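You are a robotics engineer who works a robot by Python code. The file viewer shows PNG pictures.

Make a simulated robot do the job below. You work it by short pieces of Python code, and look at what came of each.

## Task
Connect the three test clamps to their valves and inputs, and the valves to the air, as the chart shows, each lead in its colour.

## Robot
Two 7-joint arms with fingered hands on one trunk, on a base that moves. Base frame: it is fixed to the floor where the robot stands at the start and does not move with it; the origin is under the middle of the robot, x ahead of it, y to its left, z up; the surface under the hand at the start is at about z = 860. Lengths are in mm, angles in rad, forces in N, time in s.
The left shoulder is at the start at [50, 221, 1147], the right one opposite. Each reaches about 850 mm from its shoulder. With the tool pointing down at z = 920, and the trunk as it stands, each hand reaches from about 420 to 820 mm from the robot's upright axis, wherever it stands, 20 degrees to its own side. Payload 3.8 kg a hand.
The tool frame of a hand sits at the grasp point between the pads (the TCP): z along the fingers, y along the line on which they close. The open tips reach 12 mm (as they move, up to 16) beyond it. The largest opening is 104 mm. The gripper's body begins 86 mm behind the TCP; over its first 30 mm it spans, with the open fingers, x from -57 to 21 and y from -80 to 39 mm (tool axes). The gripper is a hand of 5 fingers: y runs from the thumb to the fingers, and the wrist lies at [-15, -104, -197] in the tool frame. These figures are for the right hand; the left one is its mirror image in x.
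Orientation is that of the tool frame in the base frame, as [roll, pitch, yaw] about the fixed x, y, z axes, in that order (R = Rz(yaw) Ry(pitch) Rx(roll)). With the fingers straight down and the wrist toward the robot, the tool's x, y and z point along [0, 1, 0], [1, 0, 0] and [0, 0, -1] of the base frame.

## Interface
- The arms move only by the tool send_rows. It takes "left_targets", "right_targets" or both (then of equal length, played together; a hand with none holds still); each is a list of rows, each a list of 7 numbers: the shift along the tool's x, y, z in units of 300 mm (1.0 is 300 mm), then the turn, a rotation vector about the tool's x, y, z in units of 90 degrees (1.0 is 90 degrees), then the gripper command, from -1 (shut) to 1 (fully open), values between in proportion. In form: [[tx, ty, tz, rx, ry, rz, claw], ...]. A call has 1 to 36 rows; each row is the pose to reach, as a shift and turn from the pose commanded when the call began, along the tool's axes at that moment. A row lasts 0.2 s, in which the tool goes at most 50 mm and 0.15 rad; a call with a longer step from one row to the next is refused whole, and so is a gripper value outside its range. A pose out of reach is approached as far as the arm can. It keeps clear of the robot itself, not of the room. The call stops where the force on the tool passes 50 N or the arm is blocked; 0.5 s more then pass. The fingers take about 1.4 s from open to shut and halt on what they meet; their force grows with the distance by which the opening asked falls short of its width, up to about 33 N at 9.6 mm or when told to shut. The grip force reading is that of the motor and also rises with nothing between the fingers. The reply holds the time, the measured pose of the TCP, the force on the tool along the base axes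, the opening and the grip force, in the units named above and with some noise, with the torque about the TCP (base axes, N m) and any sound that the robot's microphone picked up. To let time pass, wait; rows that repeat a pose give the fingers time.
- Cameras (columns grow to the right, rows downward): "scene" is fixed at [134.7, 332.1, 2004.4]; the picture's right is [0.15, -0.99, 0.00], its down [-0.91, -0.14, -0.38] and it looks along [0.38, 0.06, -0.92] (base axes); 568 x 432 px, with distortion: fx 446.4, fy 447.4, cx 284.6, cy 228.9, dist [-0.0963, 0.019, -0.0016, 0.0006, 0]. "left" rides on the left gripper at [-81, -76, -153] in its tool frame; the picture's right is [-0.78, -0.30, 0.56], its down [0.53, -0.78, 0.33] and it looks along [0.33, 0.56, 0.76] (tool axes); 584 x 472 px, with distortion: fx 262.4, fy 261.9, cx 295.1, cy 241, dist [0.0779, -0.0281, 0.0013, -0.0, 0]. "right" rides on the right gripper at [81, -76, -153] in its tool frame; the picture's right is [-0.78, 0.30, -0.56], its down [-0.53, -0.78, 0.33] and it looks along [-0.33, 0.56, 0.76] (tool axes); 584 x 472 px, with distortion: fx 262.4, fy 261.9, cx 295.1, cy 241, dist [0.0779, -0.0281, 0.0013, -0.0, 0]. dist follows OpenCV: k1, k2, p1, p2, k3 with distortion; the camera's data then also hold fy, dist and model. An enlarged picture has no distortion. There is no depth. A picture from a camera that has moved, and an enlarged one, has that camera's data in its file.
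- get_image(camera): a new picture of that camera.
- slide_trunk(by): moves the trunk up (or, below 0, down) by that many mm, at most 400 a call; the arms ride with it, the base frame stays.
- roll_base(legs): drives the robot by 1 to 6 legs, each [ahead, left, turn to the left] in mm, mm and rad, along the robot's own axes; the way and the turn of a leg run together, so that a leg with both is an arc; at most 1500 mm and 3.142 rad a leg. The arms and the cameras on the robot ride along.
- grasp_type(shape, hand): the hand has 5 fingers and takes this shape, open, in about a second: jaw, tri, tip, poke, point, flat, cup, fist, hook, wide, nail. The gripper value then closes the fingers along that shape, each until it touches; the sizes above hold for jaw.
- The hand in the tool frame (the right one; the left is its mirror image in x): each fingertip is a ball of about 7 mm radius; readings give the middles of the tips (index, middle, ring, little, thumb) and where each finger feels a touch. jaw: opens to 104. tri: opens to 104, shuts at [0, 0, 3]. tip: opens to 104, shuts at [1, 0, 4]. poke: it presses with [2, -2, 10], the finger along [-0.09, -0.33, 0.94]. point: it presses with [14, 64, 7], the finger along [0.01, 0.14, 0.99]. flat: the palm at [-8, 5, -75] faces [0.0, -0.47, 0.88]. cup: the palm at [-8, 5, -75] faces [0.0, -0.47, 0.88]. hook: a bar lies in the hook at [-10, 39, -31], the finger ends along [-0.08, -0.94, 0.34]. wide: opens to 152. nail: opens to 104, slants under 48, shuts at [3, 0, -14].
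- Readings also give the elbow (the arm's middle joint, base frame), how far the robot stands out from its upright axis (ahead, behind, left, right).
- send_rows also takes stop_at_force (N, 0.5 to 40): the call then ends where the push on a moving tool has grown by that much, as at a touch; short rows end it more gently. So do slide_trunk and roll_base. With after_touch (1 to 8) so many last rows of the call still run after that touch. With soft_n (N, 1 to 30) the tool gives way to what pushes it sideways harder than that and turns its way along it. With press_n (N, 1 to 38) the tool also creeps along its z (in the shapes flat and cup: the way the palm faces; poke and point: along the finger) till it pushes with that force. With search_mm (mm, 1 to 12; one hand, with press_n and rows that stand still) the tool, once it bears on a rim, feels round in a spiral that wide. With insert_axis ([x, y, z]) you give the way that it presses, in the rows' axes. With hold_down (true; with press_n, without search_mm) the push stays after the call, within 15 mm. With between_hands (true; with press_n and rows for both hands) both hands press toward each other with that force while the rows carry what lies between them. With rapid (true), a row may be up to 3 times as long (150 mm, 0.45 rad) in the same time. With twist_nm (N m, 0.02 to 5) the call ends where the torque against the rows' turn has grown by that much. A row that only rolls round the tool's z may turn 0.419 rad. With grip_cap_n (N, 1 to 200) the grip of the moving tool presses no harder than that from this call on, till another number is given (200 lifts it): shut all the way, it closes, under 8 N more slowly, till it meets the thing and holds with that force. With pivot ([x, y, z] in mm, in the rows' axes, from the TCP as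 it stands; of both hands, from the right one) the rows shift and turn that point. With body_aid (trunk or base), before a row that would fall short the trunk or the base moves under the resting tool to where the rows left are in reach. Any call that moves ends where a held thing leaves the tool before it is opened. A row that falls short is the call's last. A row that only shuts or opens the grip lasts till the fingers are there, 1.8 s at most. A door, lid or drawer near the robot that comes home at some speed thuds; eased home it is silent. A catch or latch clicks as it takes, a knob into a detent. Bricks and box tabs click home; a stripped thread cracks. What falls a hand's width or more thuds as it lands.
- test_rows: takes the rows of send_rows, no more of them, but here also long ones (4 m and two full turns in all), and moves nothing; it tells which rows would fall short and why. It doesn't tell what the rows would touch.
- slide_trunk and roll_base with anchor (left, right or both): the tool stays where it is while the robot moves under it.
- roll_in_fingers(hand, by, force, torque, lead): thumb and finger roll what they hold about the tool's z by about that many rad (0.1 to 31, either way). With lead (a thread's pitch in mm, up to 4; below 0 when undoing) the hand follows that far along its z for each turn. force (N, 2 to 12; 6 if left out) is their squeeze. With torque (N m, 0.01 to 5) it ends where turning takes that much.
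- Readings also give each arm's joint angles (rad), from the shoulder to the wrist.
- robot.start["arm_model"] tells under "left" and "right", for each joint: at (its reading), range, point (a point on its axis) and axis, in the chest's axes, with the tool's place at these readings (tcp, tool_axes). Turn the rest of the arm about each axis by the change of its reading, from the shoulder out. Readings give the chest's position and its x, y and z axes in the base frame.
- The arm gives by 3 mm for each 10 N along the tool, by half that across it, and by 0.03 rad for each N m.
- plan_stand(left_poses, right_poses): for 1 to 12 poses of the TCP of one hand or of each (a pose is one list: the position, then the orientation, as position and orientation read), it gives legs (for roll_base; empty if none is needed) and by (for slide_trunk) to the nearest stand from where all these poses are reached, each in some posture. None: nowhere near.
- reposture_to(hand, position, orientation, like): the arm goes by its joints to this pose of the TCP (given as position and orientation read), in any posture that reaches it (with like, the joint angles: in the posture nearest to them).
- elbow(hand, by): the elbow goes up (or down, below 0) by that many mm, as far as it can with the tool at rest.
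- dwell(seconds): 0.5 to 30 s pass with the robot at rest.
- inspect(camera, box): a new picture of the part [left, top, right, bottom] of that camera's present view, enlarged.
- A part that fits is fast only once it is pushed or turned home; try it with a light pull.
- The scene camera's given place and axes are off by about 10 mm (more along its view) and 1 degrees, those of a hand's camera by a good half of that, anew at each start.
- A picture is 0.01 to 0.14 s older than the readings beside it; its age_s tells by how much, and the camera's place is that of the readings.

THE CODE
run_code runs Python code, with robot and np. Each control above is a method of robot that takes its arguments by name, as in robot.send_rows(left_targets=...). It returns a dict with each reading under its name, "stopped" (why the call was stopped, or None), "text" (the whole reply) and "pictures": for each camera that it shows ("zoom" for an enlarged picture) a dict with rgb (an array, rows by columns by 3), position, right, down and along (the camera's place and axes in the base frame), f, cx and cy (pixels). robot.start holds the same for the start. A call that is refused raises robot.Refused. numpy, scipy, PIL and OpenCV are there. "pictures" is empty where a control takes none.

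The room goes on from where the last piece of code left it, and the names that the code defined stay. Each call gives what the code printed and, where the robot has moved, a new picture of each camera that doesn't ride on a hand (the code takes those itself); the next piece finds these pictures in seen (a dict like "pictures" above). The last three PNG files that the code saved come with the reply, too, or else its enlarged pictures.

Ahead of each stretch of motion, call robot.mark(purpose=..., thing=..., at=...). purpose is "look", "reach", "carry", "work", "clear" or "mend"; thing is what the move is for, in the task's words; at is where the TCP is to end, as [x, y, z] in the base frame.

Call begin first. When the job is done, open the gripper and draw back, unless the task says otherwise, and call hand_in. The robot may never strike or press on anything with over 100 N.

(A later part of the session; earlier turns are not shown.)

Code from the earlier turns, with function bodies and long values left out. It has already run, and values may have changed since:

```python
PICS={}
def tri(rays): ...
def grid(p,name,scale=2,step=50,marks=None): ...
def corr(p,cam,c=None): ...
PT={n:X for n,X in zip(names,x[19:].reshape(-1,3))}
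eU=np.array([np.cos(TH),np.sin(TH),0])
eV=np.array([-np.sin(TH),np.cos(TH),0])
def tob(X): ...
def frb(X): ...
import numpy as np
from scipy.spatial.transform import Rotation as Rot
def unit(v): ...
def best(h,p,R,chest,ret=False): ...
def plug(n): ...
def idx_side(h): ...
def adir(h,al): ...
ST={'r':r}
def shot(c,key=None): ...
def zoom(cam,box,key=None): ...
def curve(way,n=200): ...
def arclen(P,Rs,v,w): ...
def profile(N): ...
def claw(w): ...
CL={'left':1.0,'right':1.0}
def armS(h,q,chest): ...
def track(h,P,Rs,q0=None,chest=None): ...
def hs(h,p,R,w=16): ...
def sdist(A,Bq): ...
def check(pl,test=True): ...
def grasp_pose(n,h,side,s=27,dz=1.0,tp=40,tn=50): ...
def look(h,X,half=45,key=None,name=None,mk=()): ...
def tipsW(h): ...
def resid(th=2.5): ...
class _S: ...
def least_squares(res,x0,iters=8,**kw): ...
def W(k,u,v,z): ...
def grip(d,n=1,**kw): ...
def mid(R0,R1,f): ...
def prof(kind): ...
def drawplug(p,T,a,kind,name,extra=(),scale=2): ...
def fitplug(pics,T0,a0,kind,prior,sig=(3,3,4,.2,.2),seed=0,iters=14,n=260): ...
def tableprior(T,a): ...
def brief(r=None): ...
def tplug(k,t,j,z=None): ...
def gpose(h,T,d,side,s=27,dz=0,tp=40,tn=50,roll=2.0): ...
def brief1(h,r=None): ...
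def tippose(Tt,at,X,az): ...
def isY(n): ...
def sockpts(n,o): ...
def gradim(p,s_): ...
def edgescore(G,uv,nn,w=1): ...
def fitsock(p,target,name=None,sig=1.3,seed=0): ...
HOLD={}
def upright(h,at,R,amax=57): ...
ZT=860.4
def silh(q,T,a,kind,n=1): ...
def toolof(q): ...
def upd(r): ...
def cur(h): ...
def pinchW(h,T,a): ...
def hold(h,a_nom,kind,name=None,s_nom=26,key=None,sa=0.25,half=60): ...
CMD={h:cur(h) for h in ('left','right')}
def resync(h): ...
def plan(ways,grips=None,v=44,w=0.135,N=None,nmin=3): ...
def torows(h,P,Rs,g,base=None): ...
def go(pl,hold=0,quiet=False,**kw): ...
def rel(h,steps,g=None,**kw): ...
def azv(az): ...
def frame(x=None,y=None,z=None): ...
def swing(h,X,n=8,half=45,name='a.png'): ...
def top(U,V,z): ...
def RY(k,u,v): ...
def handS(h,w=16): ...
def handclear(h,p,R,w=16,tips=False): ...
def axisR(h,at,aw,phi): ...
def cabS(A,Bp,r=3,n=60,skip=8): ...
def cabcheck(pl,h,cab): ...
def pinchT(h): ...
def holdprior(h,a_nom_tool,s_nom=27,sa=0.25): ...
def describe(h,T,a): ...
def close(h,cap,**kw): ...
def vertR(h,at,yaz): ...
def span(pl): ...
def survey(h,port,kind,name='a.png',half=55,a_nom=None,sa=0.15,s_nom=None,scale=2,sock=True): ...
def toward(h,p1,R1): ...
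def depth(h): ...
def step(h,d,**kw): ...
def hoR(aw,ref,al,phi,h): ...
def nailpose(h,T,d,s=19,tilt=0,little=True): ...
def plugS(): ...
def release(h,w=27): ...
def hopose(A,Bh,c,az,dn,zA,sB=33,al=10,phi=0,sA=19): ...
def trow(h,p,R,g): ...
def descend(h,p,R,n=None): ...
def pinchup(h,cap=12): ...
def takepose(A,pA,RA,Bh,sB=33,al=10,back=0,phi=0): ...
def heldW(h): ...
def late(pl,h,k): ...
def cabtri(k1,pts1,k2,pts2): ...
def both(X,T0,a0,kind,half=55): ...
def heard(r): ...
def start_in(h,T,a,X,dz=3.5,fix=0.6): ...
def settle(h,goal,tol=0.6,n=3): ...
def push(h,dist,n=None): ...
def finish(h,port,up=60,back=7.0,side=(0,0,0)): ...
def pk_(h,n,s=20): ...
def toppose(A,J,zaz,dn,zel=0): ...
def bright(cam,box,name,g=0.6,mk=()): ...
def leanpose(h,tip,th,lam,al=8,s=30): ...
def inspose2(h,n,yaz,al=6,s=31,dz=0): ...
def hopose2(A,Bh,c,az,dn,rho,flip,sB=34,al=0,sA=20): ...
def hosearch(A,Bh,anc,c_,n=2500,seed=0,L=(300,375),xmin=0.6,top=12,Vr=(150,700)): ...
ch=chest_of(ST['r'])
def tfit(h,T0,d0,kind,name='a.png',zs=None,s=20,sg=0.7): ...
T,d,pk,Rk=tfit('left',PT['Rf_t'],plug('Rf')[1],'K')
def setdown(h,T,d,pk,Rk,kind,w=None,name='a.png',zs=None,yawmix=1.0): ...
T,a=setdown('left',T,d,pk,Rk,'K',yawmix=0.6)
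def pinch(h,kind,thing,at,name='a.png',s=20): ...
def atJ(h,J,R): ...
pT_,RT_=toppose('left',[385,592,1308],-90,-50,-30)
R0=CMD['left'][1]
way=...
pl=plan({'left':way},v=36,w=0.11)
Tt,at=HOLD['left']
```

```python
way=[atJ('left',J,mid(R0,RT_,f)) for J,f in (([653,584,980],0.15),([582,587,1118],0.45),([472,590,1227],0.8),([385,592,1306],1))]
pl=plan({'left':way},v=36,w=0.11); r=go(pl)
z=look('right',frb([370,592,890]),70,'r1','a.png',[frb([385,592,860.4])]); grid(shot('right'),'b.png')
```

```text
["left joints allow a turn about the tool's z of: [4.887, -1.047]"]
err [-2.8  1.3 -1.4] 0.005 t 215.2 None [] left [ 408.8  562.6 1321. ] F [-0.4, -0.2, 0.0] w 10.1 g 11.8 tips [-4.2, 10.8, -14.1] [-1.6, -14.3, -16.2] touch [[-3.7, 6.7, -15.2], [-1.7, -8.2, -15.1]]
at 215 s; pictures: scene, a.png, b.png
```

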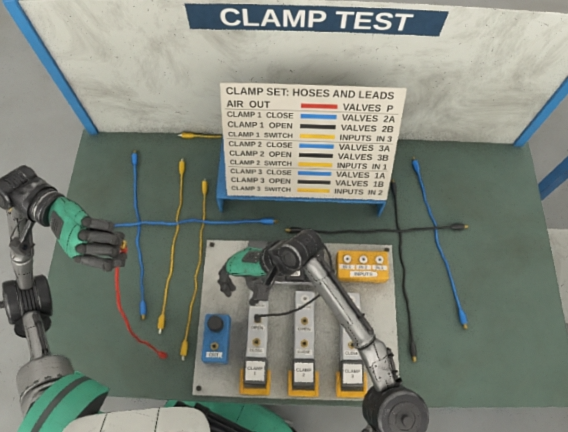

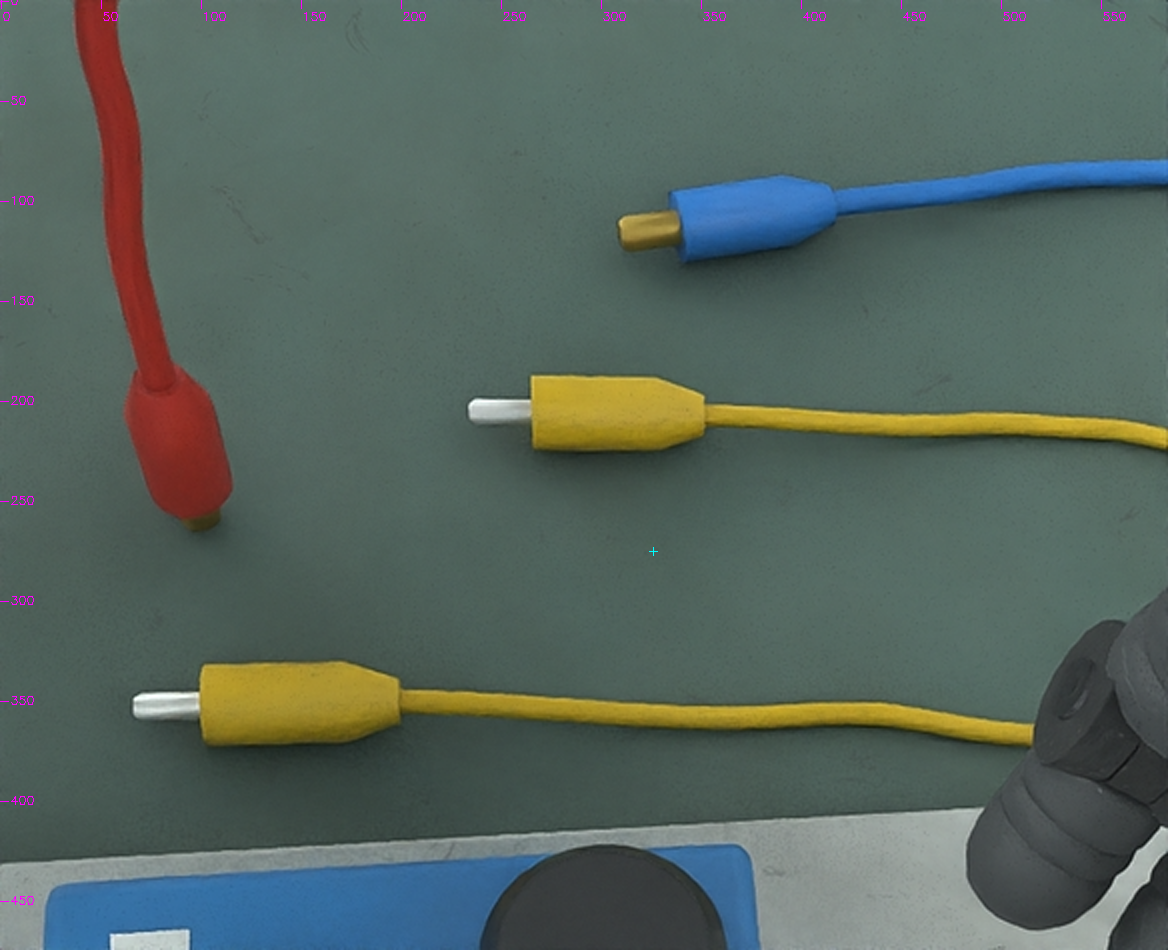

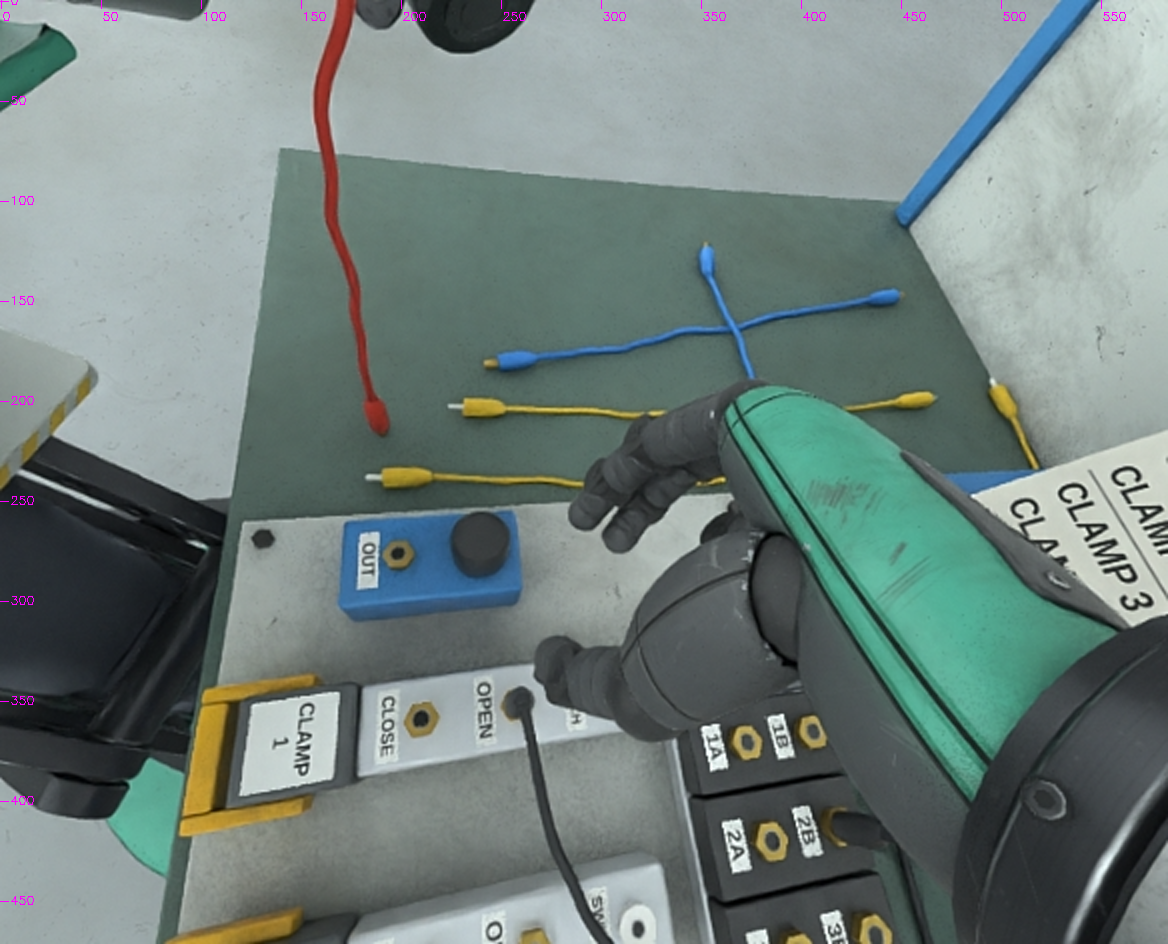

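```python
z=zoom('scene',[130,325,190,370],'s1'); grid(z,'a.png')
z=zoom('right',[160,180,220,228],'r1'); grid(z,'b.png')
pS=shot('scene','s5'); pR=shot('right','r5'); z=zoom('scene',[60,230,240,367],'s6'); grid(z,'c.png')
```

```text
at 215 s; pictures: a.png, b.png, c.png
```

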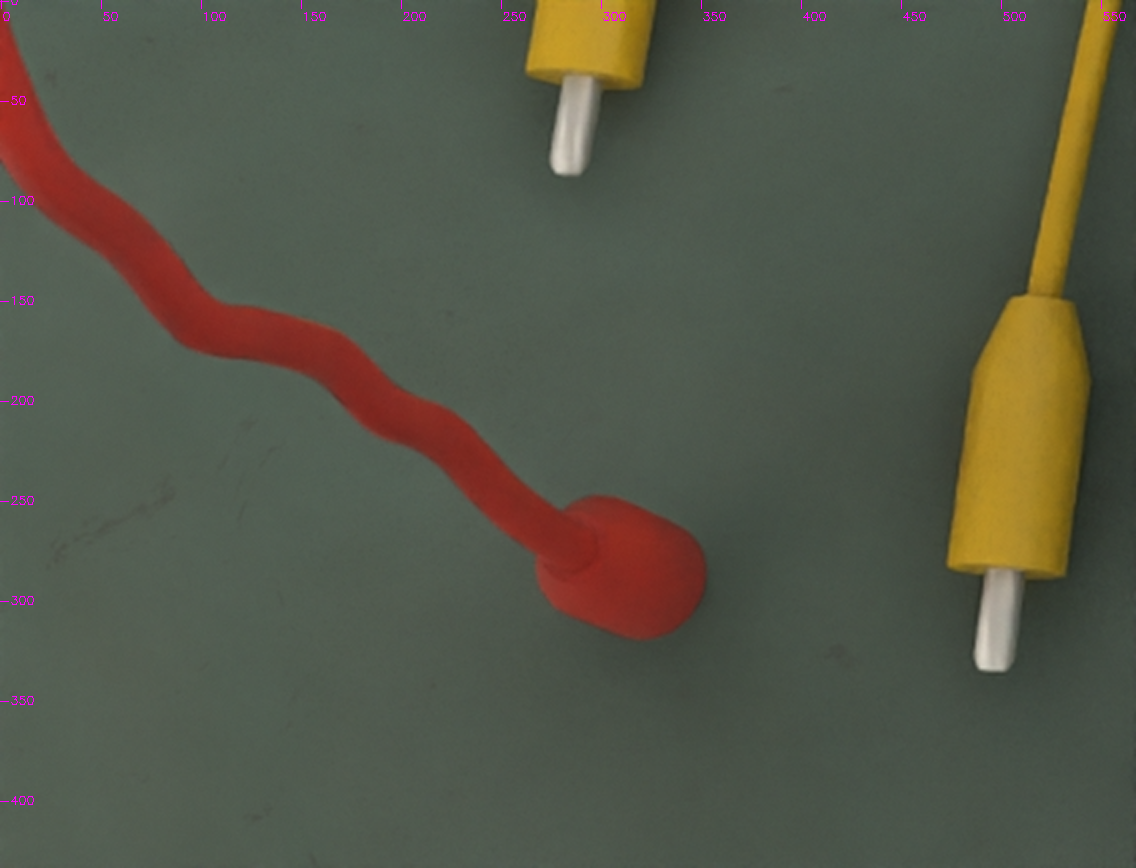

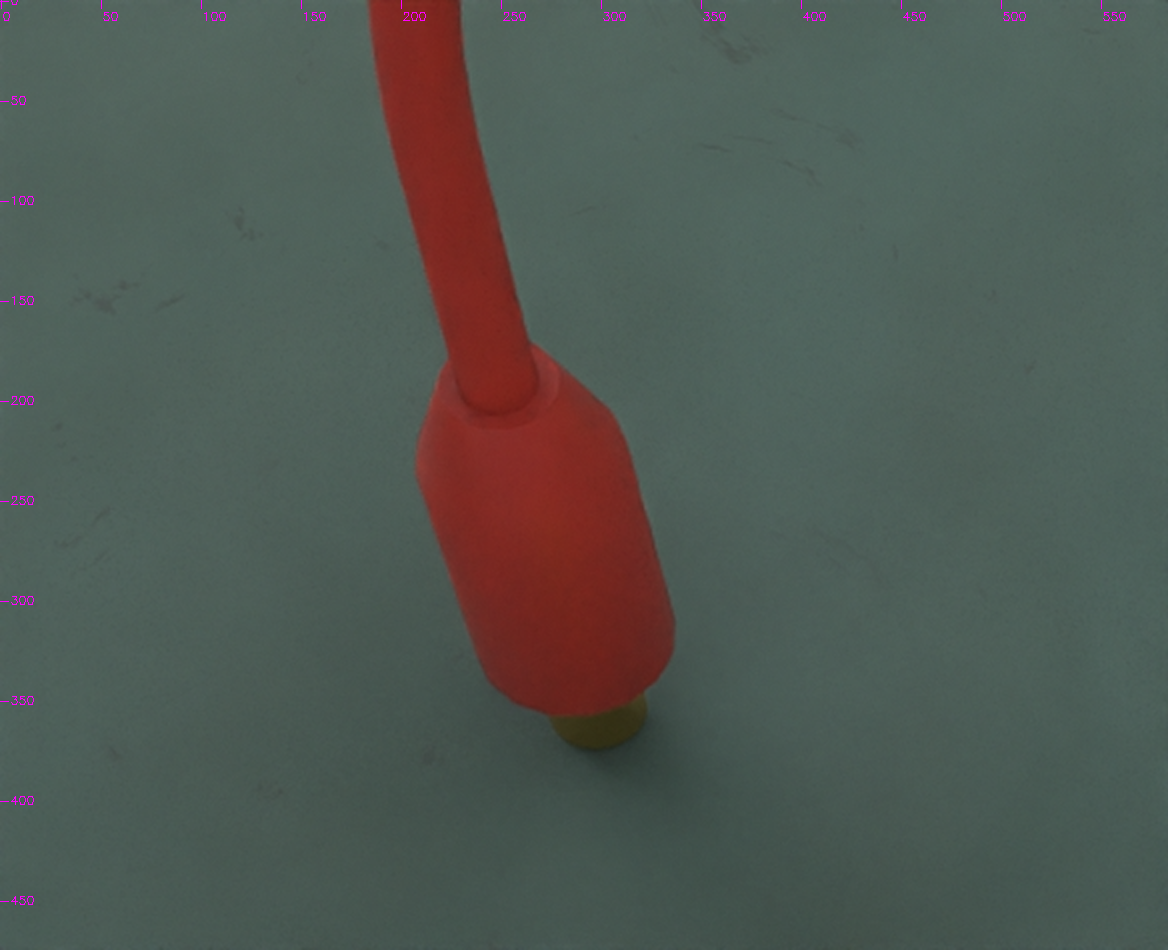

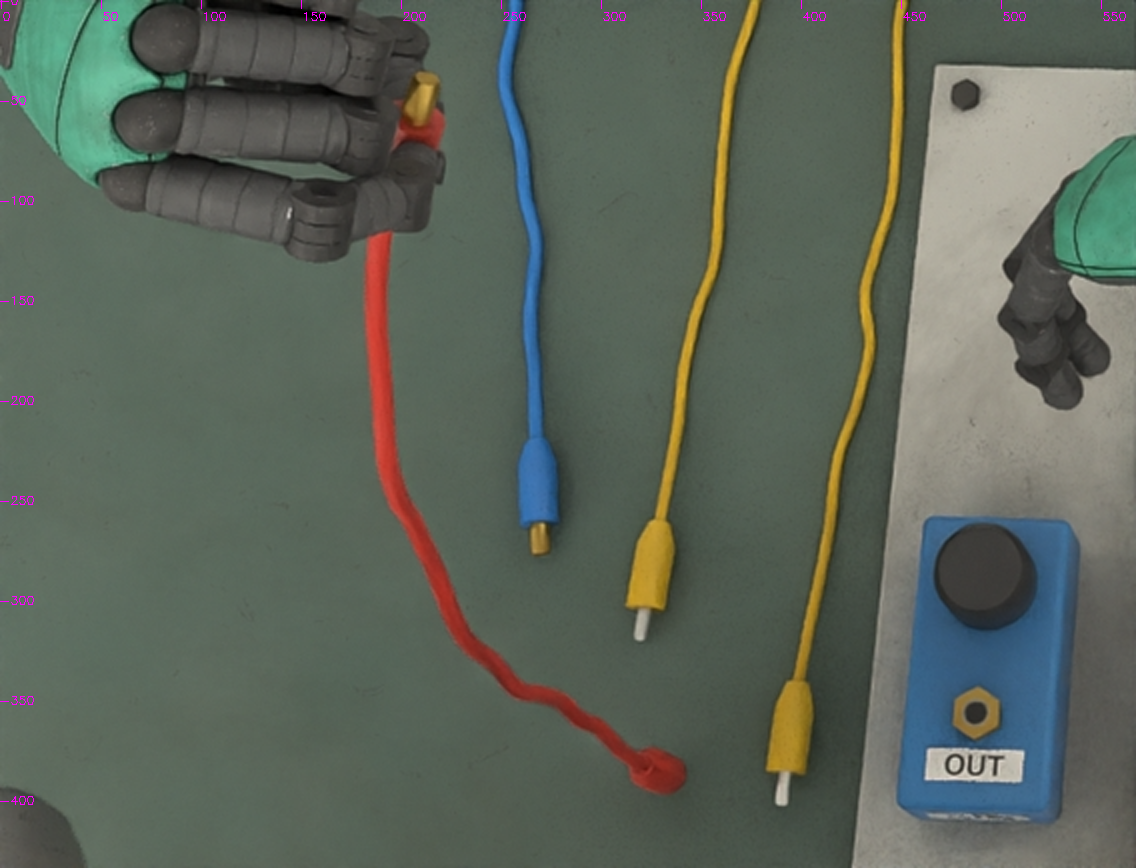

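```python
J0,e=tri([RY('s1',570,548),RY('r1',498,385)]); print(tob(J0),e)
T0=RY('r1',598,712); o,dv=T0; 
ts=np.linspace(300,600,3001); P=o+np.outer(ts,dv); i=np.argsort(np.abs(np.linalg.norm(P-J0,axis=1)-50))[:6]; print([tob(P[k]).tolist() for k in i[:4]])
T0=min([P[k] for k in i],key=lambda x:x[2]); 
T,a,sc,sd=fitplug([PICS['r1'],PICS['s1']],T0,unit(T0-J0),'K',lambda T_,a_:list((T_-a_*50-J0)/3),sig=(2,2,2,.15,.15)); print(tob(T),tob(a*100),sc,sd)
drawplug(PICS['r1'],T,a,'K','a.png')
C=cabtri('r5',[(372,395),(362,355),(354,300),(343,255),(331,215),(330,160),(321,100),(330,50),(345,5)],'s6',[(640,768),(600,730),(560,700),(520,690),(465,640),(430,560),(395,490),(380,400),(375,300),(380,235)])
for c in C: print(tob(c[:3]),c[3].round(1))
print(tob(heldW('left')[0]-heldW('left')[1]*50))
```

```text
[293.6 610.  901.1] [0.8037338720207549, 0.8037338720207331]
[[292.8615276290167, 609.3784201090423, 851.1303897943462], [304.38207731738567, 565.9938696187733, 922.2490773077917], [304.39577594959536, 565.9422827573103, 922.3336417400312], [292.8752262612264, 609.3268332475793, 851.2149542265856]]
[293.7 607.3 853.5] [   0.7   -1.4 -100. ] 57.65812554483207 [0.  0.  0.1 0.  0. ]
[293.5 610.7 904.8] 0.1
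[296.4 606.9 957.3] 0.0
[ 301.3  608.2 1006.8] 0.0
[ 302.   610.  1038.2] 0.0
[ 301.4  612.  1061.2] 0.0
[ 307.3  616.  1087.9] 0.1
[ 310.1  614.8 1114.8] 0.2
[ 318.3  615.  1134.1] 0.0
[ 327.   616.5 1149. ] 0.0
[ 387.7  590.6 1307.5]
at 215 s; pictures: a.png
```

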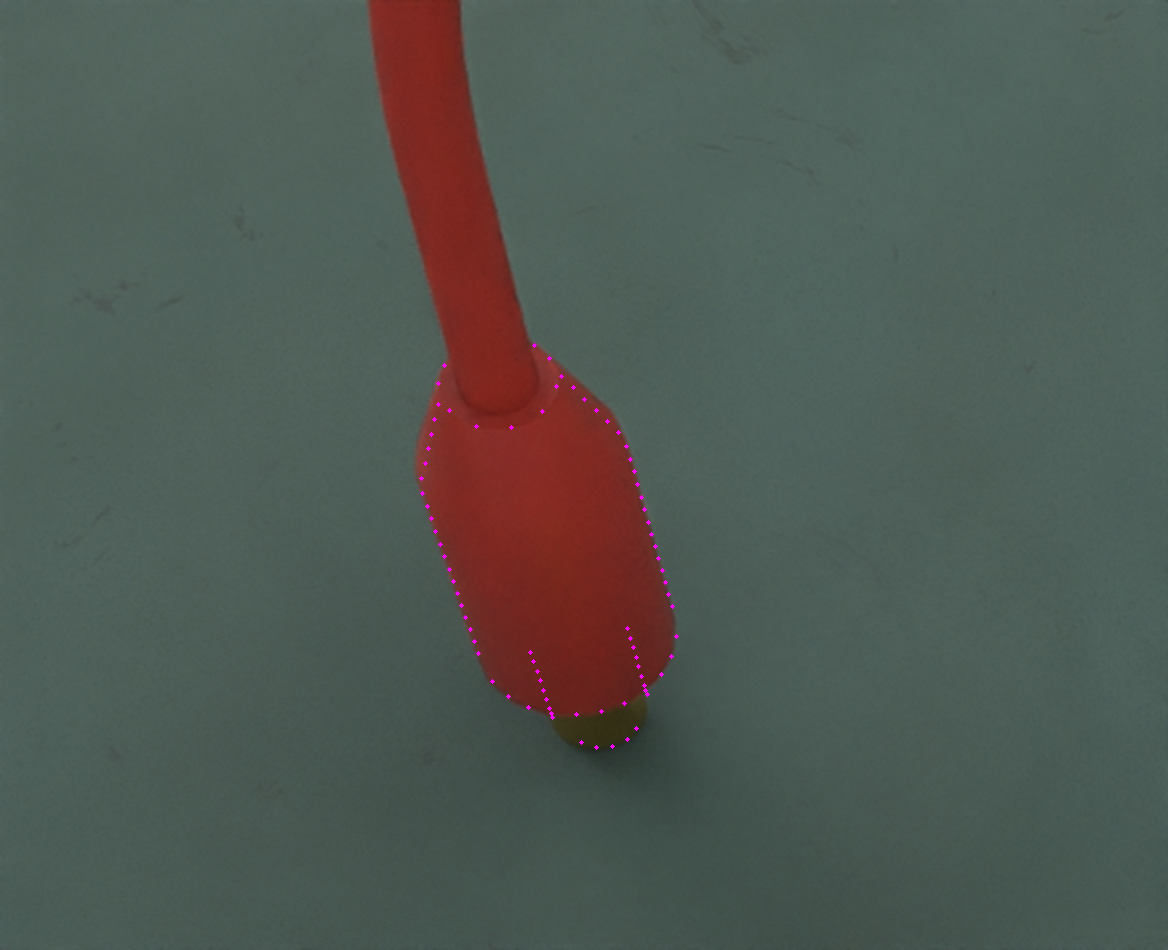

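```python
def lfit(h,T0,a0,kind,zs,name='a.png',half=55,pic=None,sg=1.0):
    z=pic or look(h,T0-a0*28,half,'lf')
    T,a,sc,sd=fitplug([z],T0,a0,kind,lambda T,a:[(T[2]-zs)/sg]+list((a-a0)/0.2),sig=(3,3,2,.12,.12))
    print('plug',tob(T),'axis',tob(a*100),'lean %.0f toward %.0f'%(np.degrees(np.arccos(-a[2])),np.degrees(np.arctan2(*tob(a)[[1,0]]))),'score %.0f'%sc); describe(h,T,a)
    drawplug(z,T,a,kind,name,list(tipsW(h)[[0,1,4]])); return T,a
o=corr(PICS['r1'],'right')['position']; T0=o+(T-o)*(862-o[2])/(T[2]-o[2])
T,a=lfit('right',T0,a,'K',862,pic=PICS['r1'])
def penpose(h,T,a,yaz,al,s=31):
    R=hoR(a,azv(yaz),al,0,h); return T-a*s-R@[0,0.7,3.],R
for yaz in (40,60,80,100):
    p,R=penpose('right',T,a,yaz,-12); print(yaz,round(best('right',p,R,ch),2),handclear('right',p,R,36))
pG,RG=penpose('right',T,a,80,-12); pre=pG+RG@[-38,0,-22]
pl=plan({'right':[(pre+RG@[-15,-20,-60],mid(CMD['right'][1],RG,0.85)),(pre,RG)]},{'right':claw(38)}); check(pl)
cab=np.c_[np.array([np.interp(np.linspace(0,len(C)-1,60),np.arange(len(C)),C[:,i]) for i in range(3)]).T+(T-a*50-C[0,:3]),np.full(60,3)]
print(cabcheck(pl,'right',cab),sdist(hs('right',pG,RG,36),cab))
```

```text
plug [294.9 602.4 861.8] axis [   0.2   -0.  -100. ] lean 0 toward -9 score 37
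right tip(tool) [ 91.2 155.  268.1] alpha -22.2 ay 5.7 s 225.2 off [176.2 133.3  57.4] tip(bench) [294.9 602.4 861.8] tilt 0.1
40 0.37 (47.8, 'table', [-9.5, 36.27272727272727, -24.0])
60 0.49 (47.8, 'table', [-9.5, 36.27272727272727, -24.0])
80 0.56 (46.2, 'air', [2.0, -44.09090909090909, -45.0])
100 0.45 (47.7, 'table', [-9.5, 36.27272727272727, -24.0])
right N 9 clear 7 (38.0, 'knob', [2.0, -44.5, -45.0]) track (0.09, 0.52, 84) [1.47, 0.12, -1.51, 1.71, 1.69, -1.05, -0.24]
arm-arm 4 142
every row is in reach
right fingertips at the last pose, as now bent (base frame): [[255.0, 659.0, 907.0], [272.0, 658.0, 903.0], [298.0, 622.0, 958.0], [311.0, 621.0, 962.0], [260.0, 603.0, 906.0]]
[178, 153, 123, 93, 68, 51, 40, 34, 32] -7.721599605842922
at 215 s; pictures: scene, a.png
```

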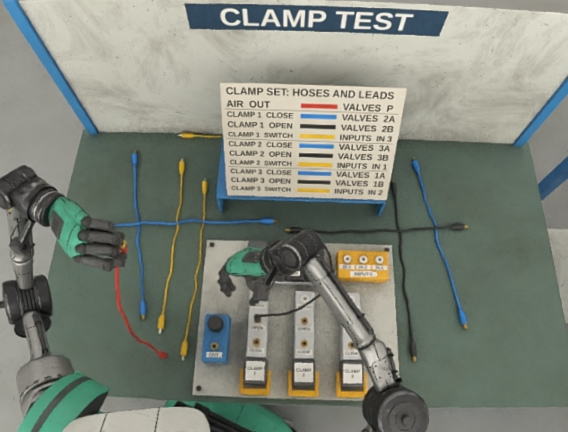

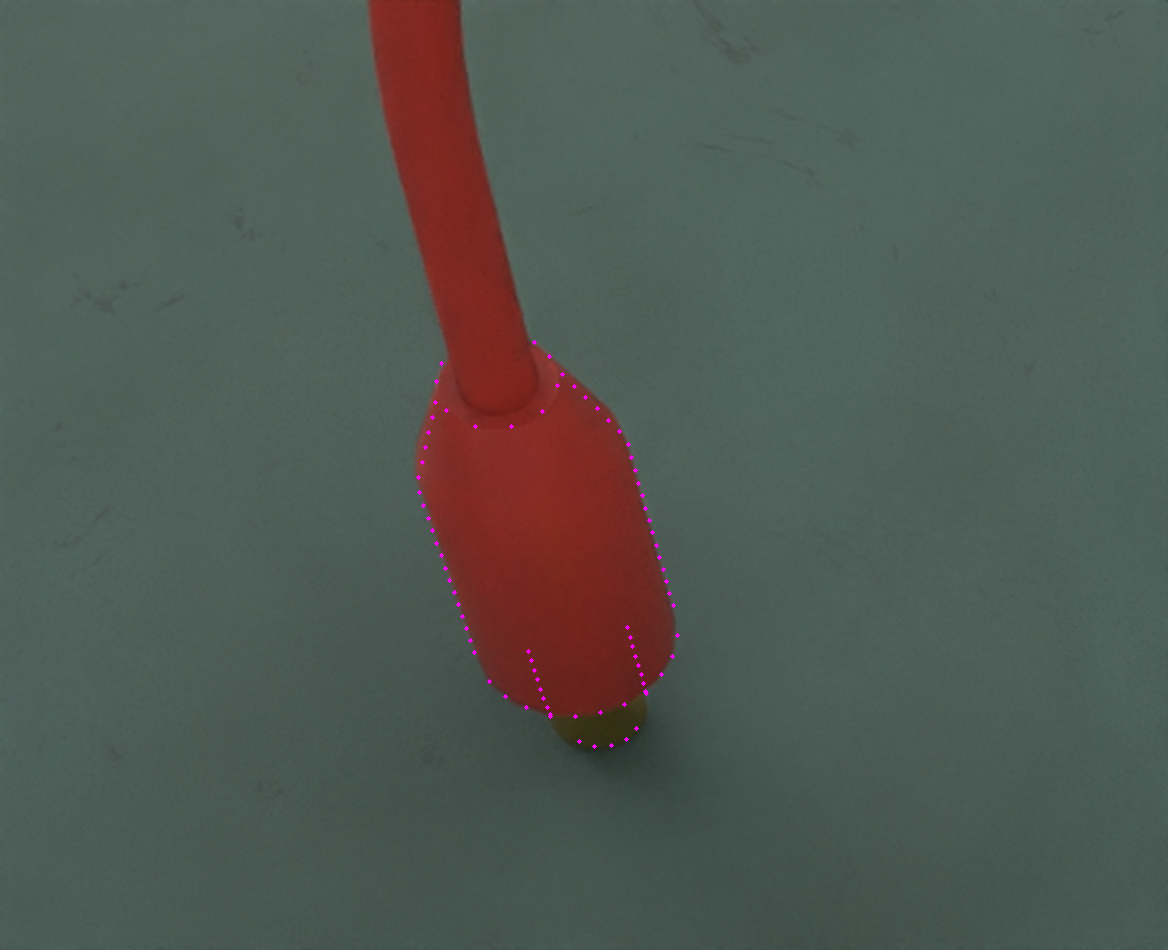

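```python
pG,RG=penpose('right',T,a,80,-16); pre=pG+RG@[-38,0,-18]
robot.mark(purpose='reach',thing='red lead, hanging plug',at=pG.tolist())
pl=plan({'right':[(pre+RG@[-15,-20,-60],mid(CMD['right'][1],RG,0.85)),(pre,RG)]},{'right':claw(38)}); go(pl)
z=look('right',T-a*28,60,'r2')
T,a,sc,sd=fitplug([z,PICS['r1']],T,a,'K',lambda T_,a_:[(T_[2]-862)/4],sig=(2,2,3,.08,.08)); print(tob(T),tob(a*100),sc); describe('right',T,a); drawplug(z,T,a,'K','a.png',list(tipsW('right')[[0,1,4]]));
```

```text
["right joints allow a turn about the tool's z of: [2.269, -1.222]"]
err [-0.4 -0.5  0.5] 0.004 t 217.7 None [] right [336.4 595.  903.2] F [0.5, 1.5, 0.4] w 37.1 g 0.0 tips [7.6, 25.5, 4.2] [-0.4, -27.1, 3.4] touch []
[294.9 603.3 860.6] [   0.4    0.3 -100. ] 62.10664930524593
right tip(tool) [29.9  1.1 51.4] alpha -15.9 ay 0.1 s 37.7 off [40.6  1.8 11.5] tip(bench) [294.9 603.3 860.6] tilt 0.3
at 218 s; pictures: scene, a.png
```

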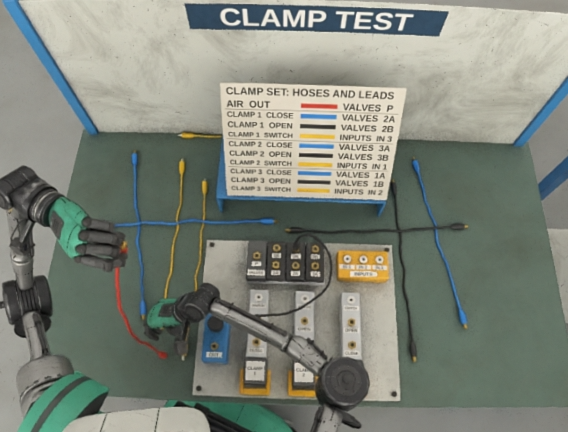

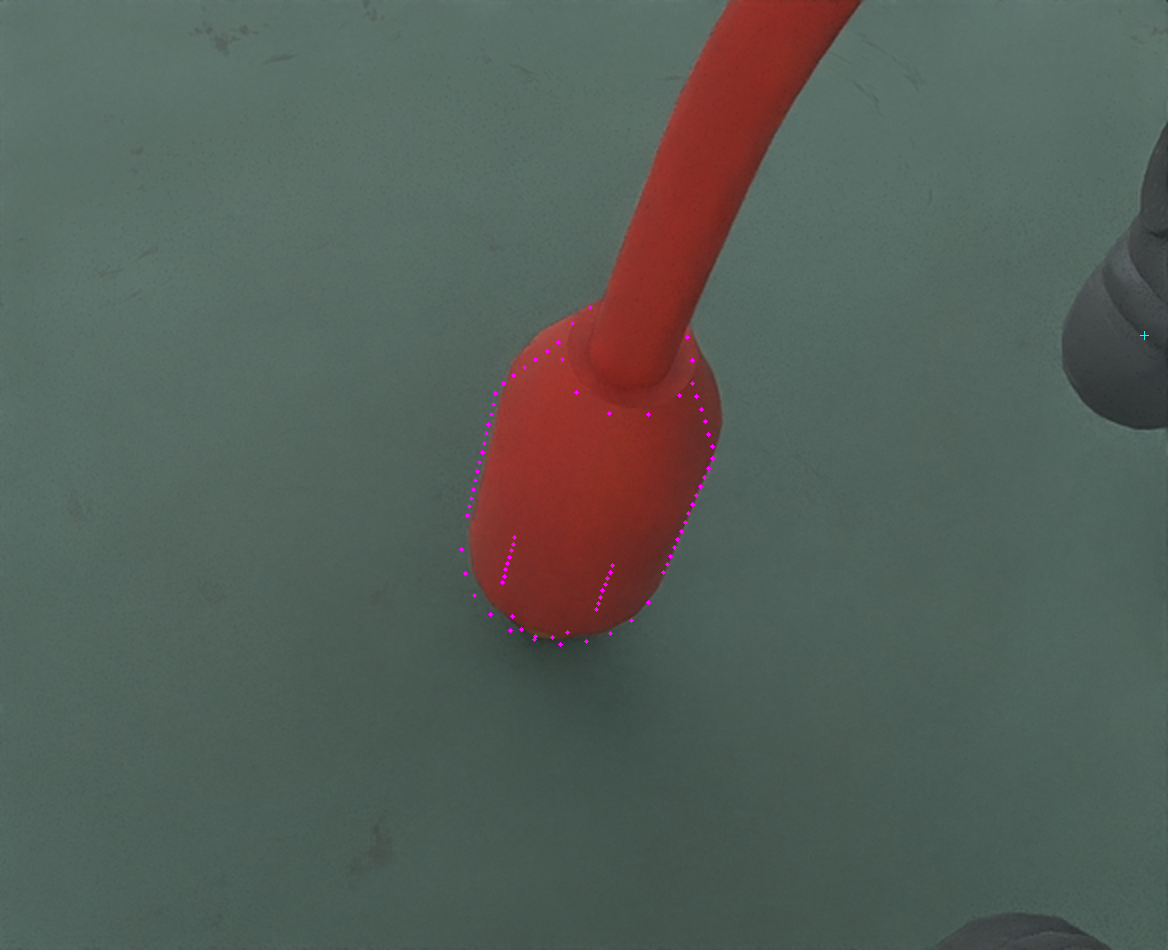

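```python
T=T+eU*0.4+[0,0,0.6]
pG,RG=penpose('right',T,a,80,-15); p1,R1=toward('right',pG,RG)
pl=plan({'right':[(p1+R1@[-14,0,-3],R1),(p1,R1)]},{'right':claw(30)},v=14); go(pl)
T,a=lfit('right',T,a,'K',861,sg=1.5)
```

```text
["right joints allow a turn about the tool's z of: [2.269, -1.571]"]
err [-1.1 -0.6  1.2] 0.004 t 219.1 None [] right [296.3 603.6 896. ] F [-0.4, 0.2, -0.4] w 31.2 g 0.0 tips [7.7, 21.9, 3.8] [-0.5, -22.8, 3.4] touch []
plug [294.9 604.3 859.8] axis [   1.6   -0.5 -100. ] lean 1 toward -16 score 37
right tip(tool) [-7.1  1.4 33.9] alpha -15.8 ay -0.4 s 31.0 off [2.  1.8 0.6] tip(bench) [294.9 604.3 859.8] tilt 0.9
at 219 s; pictures: scene, a.png
```

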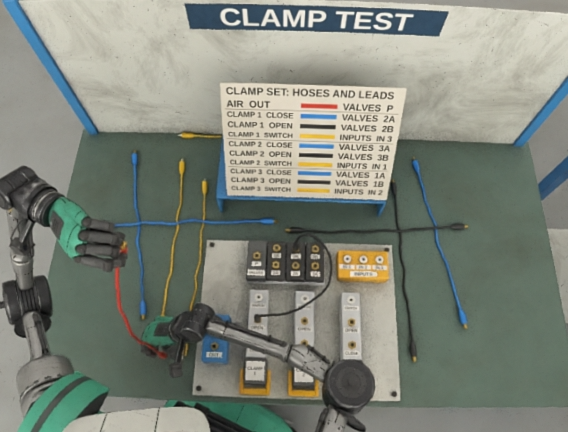

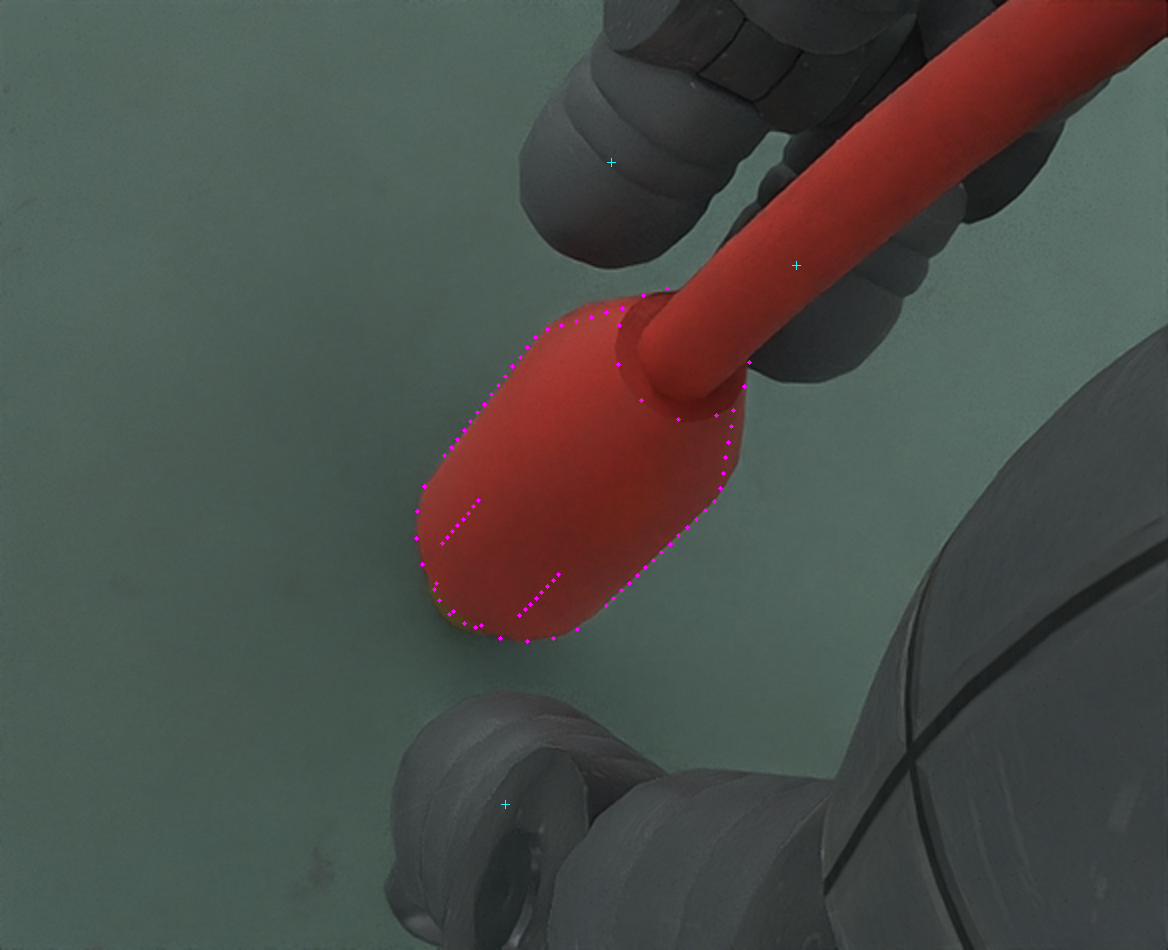

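```python
close('right',18)
hold('right',adir('right',-13),'K','a.png',s_nom=31,sa=0.15,half=55)
Tt,at=HOLD['right']
for yaz in (60,80,100):
    R=vertR('right',at,yaz); p=PT['AIR']+[0,0,15]-R@Tt; print(yaz,round(best('right',p,R,ch),2),handclear('right',p-[0,0,28.4],R,16),handclear('right',p-[0,0,28.4],R,30))
```

```text
t 220.7 None [] right [296.2 603.7 895.9] F [-0.7, 0.7, 0.3] w 9.2 g 12.7 tips [9.5, 10.2, 3.6] [1.2, -13.1, 1.8] touch [[7.6, 6.0, 4.1], [-4.0, 4.6, 8.7], [1.2, -7.2, 3.2]]
score 27 right tip(tool) [-4.4 -1.7 35.9] alpha -9.4 ay -1.8 s 33.8 off [0.3 1.3 0.1] tip(bench) [291.3 601.9 858.5] tilt 5.8
60 0.35 (1.4, 'knob', [-9.0, 22.0, -10.0]) (-0.6, 'knob', [-9.0, 28.522727272727273, -10.0])
80 0.52 (6.4, 'knob', [-9.0, 22.0, -10.0]) (6.0, 'knob', [-9.0, 28.522727272727273, -10.0])
100 0.69 (13.4, 'knob', [0.0, -23.0, -10.0]) (12.6, 'knob', [0.0, -29.045454545454547, -10.0])
at 221 s; pictures: scene, a.png
```

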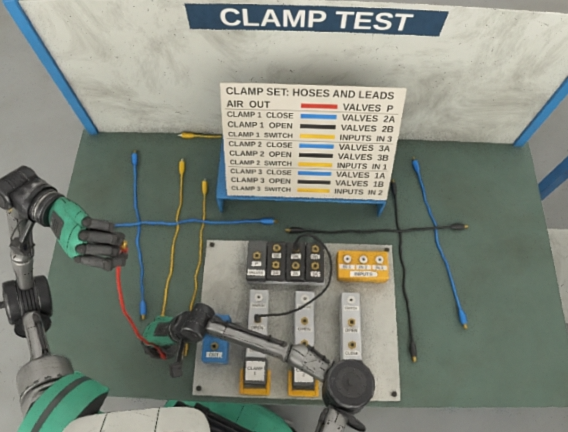

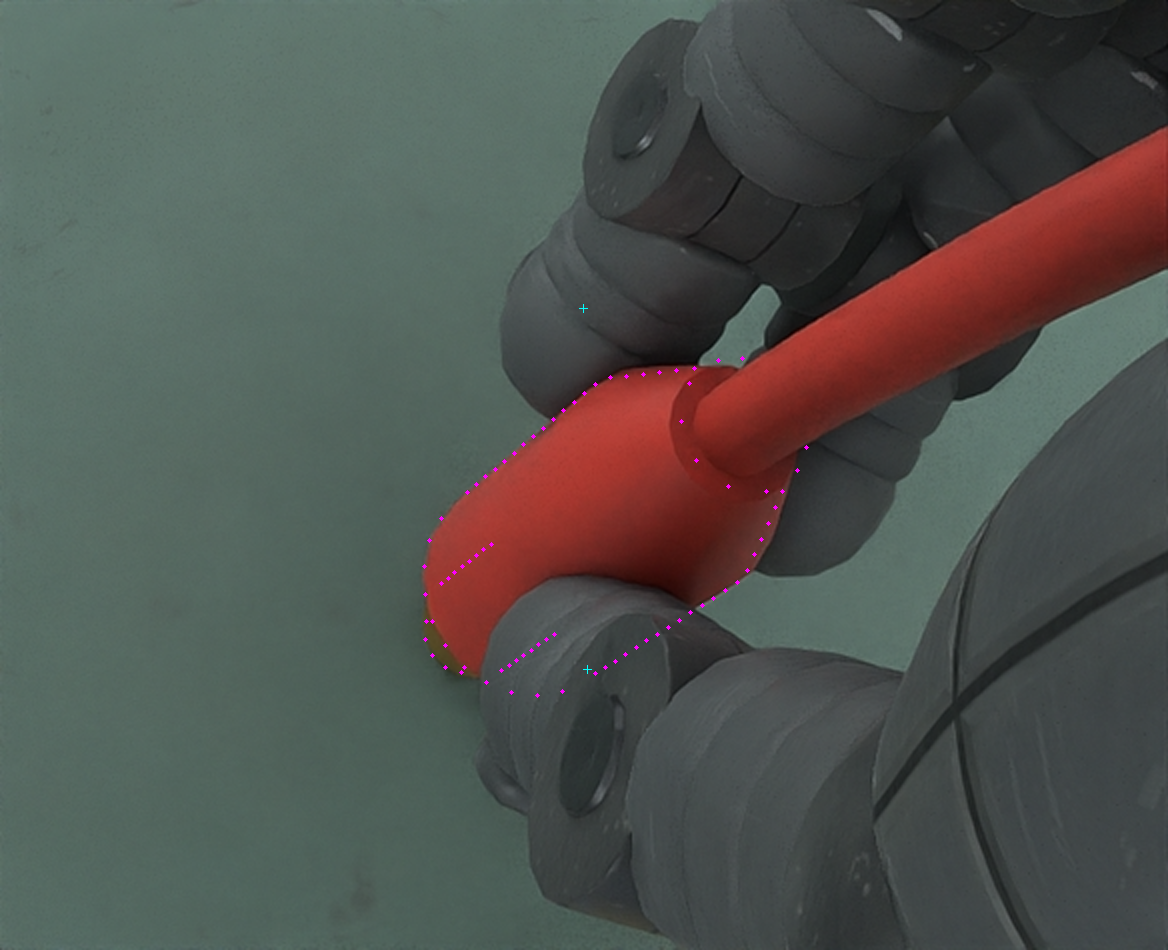

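```python
def hoverpose(h,port,yaz,dz=14):
    Tt,at=HOLD[h]; R=vertR(h,at,yaz); return PT[port]+[0,0,dz]-R@Tt,R
pi_,Ri=hoverpose('right','AIR',97); resync('right'); p0,R0=CMD['right']
pl=plan({'right':[(p0+[0,0,60]-eV*12,mid(R0,Ri,0.3)),(pi_+[0,0,22]+eV*35,mid(R0,Ri,0.9)),(pi_,Ri)]},v=26); check(pl); print(span(pl))
robot.mark(purpose='carry',thing='red lead, first plug to AIR OUT',at=pi_.tolist())
go(pl,hold=1); T,a,X=survey('right','AIR','K',s_nom=32)
```

```text
right N 10 clear 9 (22.6, 'knob', [-8.5, 15.0, 3.0]) track (0.1, 0.55, 90) [1.66, 0.43, -1.49, 1.84, 2.1, -1.22, -0.72]
arm-arm 2 142
every row is in reach
right fingertips at the last pose, as now bent (base frame): [[244.0, 519.0, 973.0], [262.0, 521.0, 971.0], [291.0, 511.0, 1028.0], [302.0, 512.0, 1032.0], [257.0, 498.0, 973.0]]
[403, 385, 361, 340, 325, 317, 315, 329, 342, 347]
["right joints allow a turn about the tool's z of: [3.84, -2.443]"]
err [ 0.6  1.8 -1.5] 0.005 t 223.2 None [] right [314.1 475.2 975.6] F [-0.3, -0.2, -0.3] w 6.3 g 12.0 tips [11.0, 11.5, 5.5] [1.1, -11.2, 2.6] touch [[7.8, 8.8, 4.3], [-5.2, 3.9, 6.8], [1.8, -5.7, 3.6]]
score 29 right tip(tool) [-2.7 -3.7 36.1] alpha -8.6 ay -7.2 s 33.1 off [1.1 1.3 0.3] tip(bench) [313.2 471.8 939.7] tilt 5.4
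  socket shift [ 2.5 -2.  -0.6]  tip-hole (bench) [-4.5 -1.9 16.1]  depth -3.7 lateral 3.1  axis [-0.0, -0.09, -1.0]
at 223 s; pictures: scene, a.png
```

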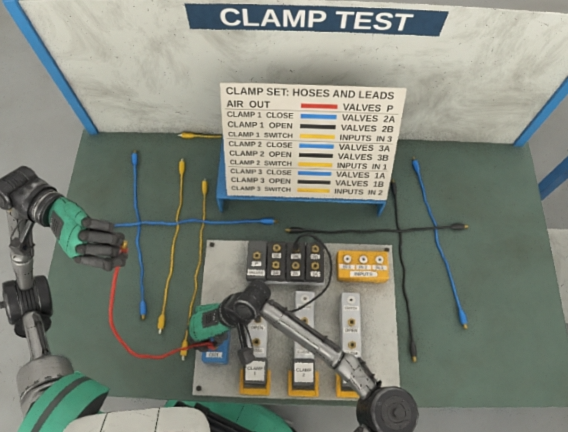

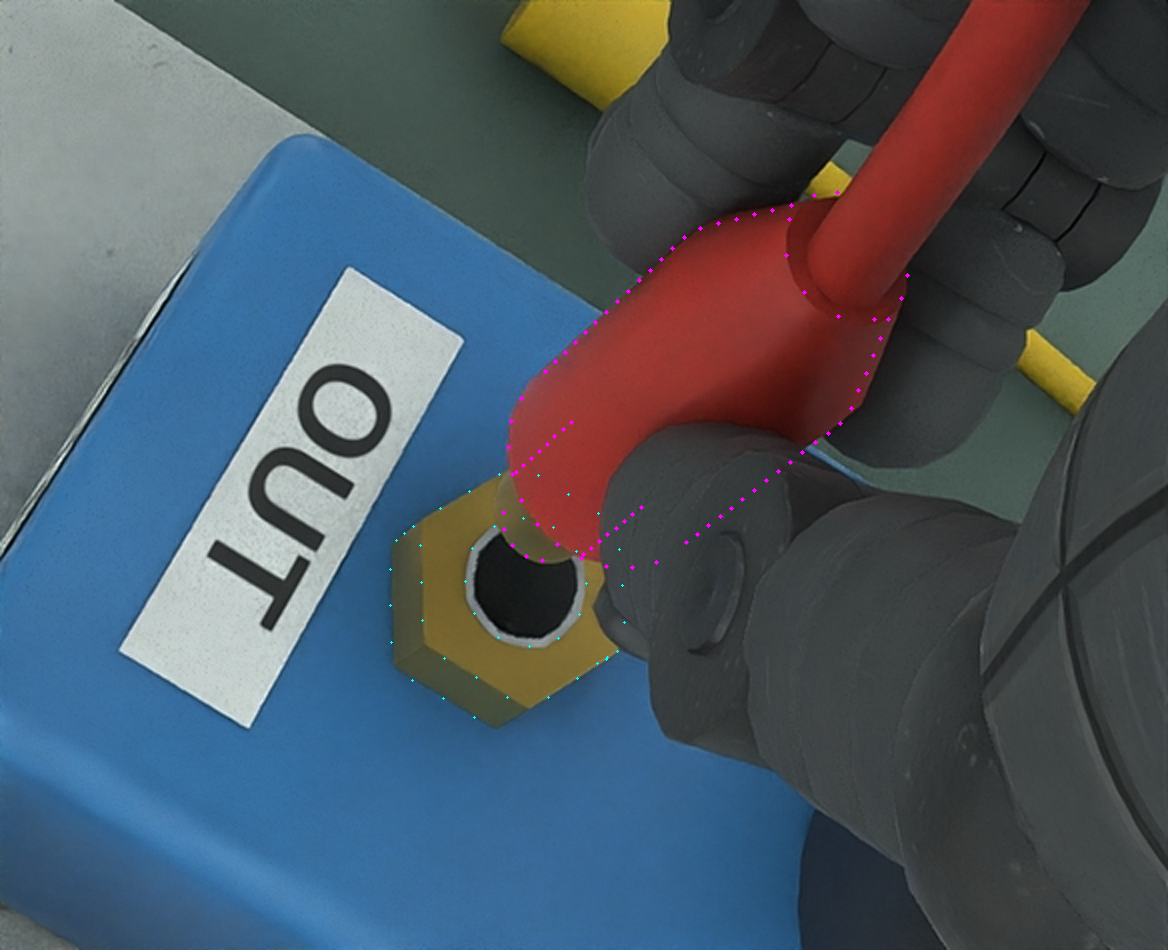

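```python
def align(h,X,dz=5,fix=0.75,n=3):
    p,R=cur(h); Tt,at=HOLD[h]; R1=mid(R,upright(h,at,R,80),fix); p1=X+[0,0,dz]-R1@Tt
    e=CMD[h][0]-p; pc=p1+0.5*e*[1,1,0]; Rc=R1@R.T@CMD[h][1]; p0,R0=CMD[h]
    f=np.r_[profile(n)[0],1]; P=np.array([p0+(pc-p0)*[k,k,k*k] for k in f])
    r=upd(robot.send_rows(**{h+'_targets':torows(h,P,Rot.from_matrix([mid(R0,Rc,min(1,k)) for k in f]),np.full(len(P),CL[h]))})); CMD[h]=(P[-1],Rc)
    print('tip',depth(h),'F',tob(r[h+'_ft_force']),'g',r[h+'_grip_force'],r['stopped'])
def peek(h,kind,name='a.png',half=45):
    z=look(h,X+[0,0,8],half,'i1'); T,a=heldW(h); ring=[X+(eU*np.cos(t)+eV*np.sin(t))*(3.4 if kind=='Y' else 5.2) for t in np.arange(4)*np.pi/2]
    drawplug(z,T,a,kind,name,ring+[T*[1,1,0]+[0,0,X[2]]])
align('right',X); peek('right','K')
```

```text
tip [ 0.2 -0.5  6.5] F [ 0.5 -0.1  0.3] g 12.6 None
at 224 s; pictures: scene, a.png
```

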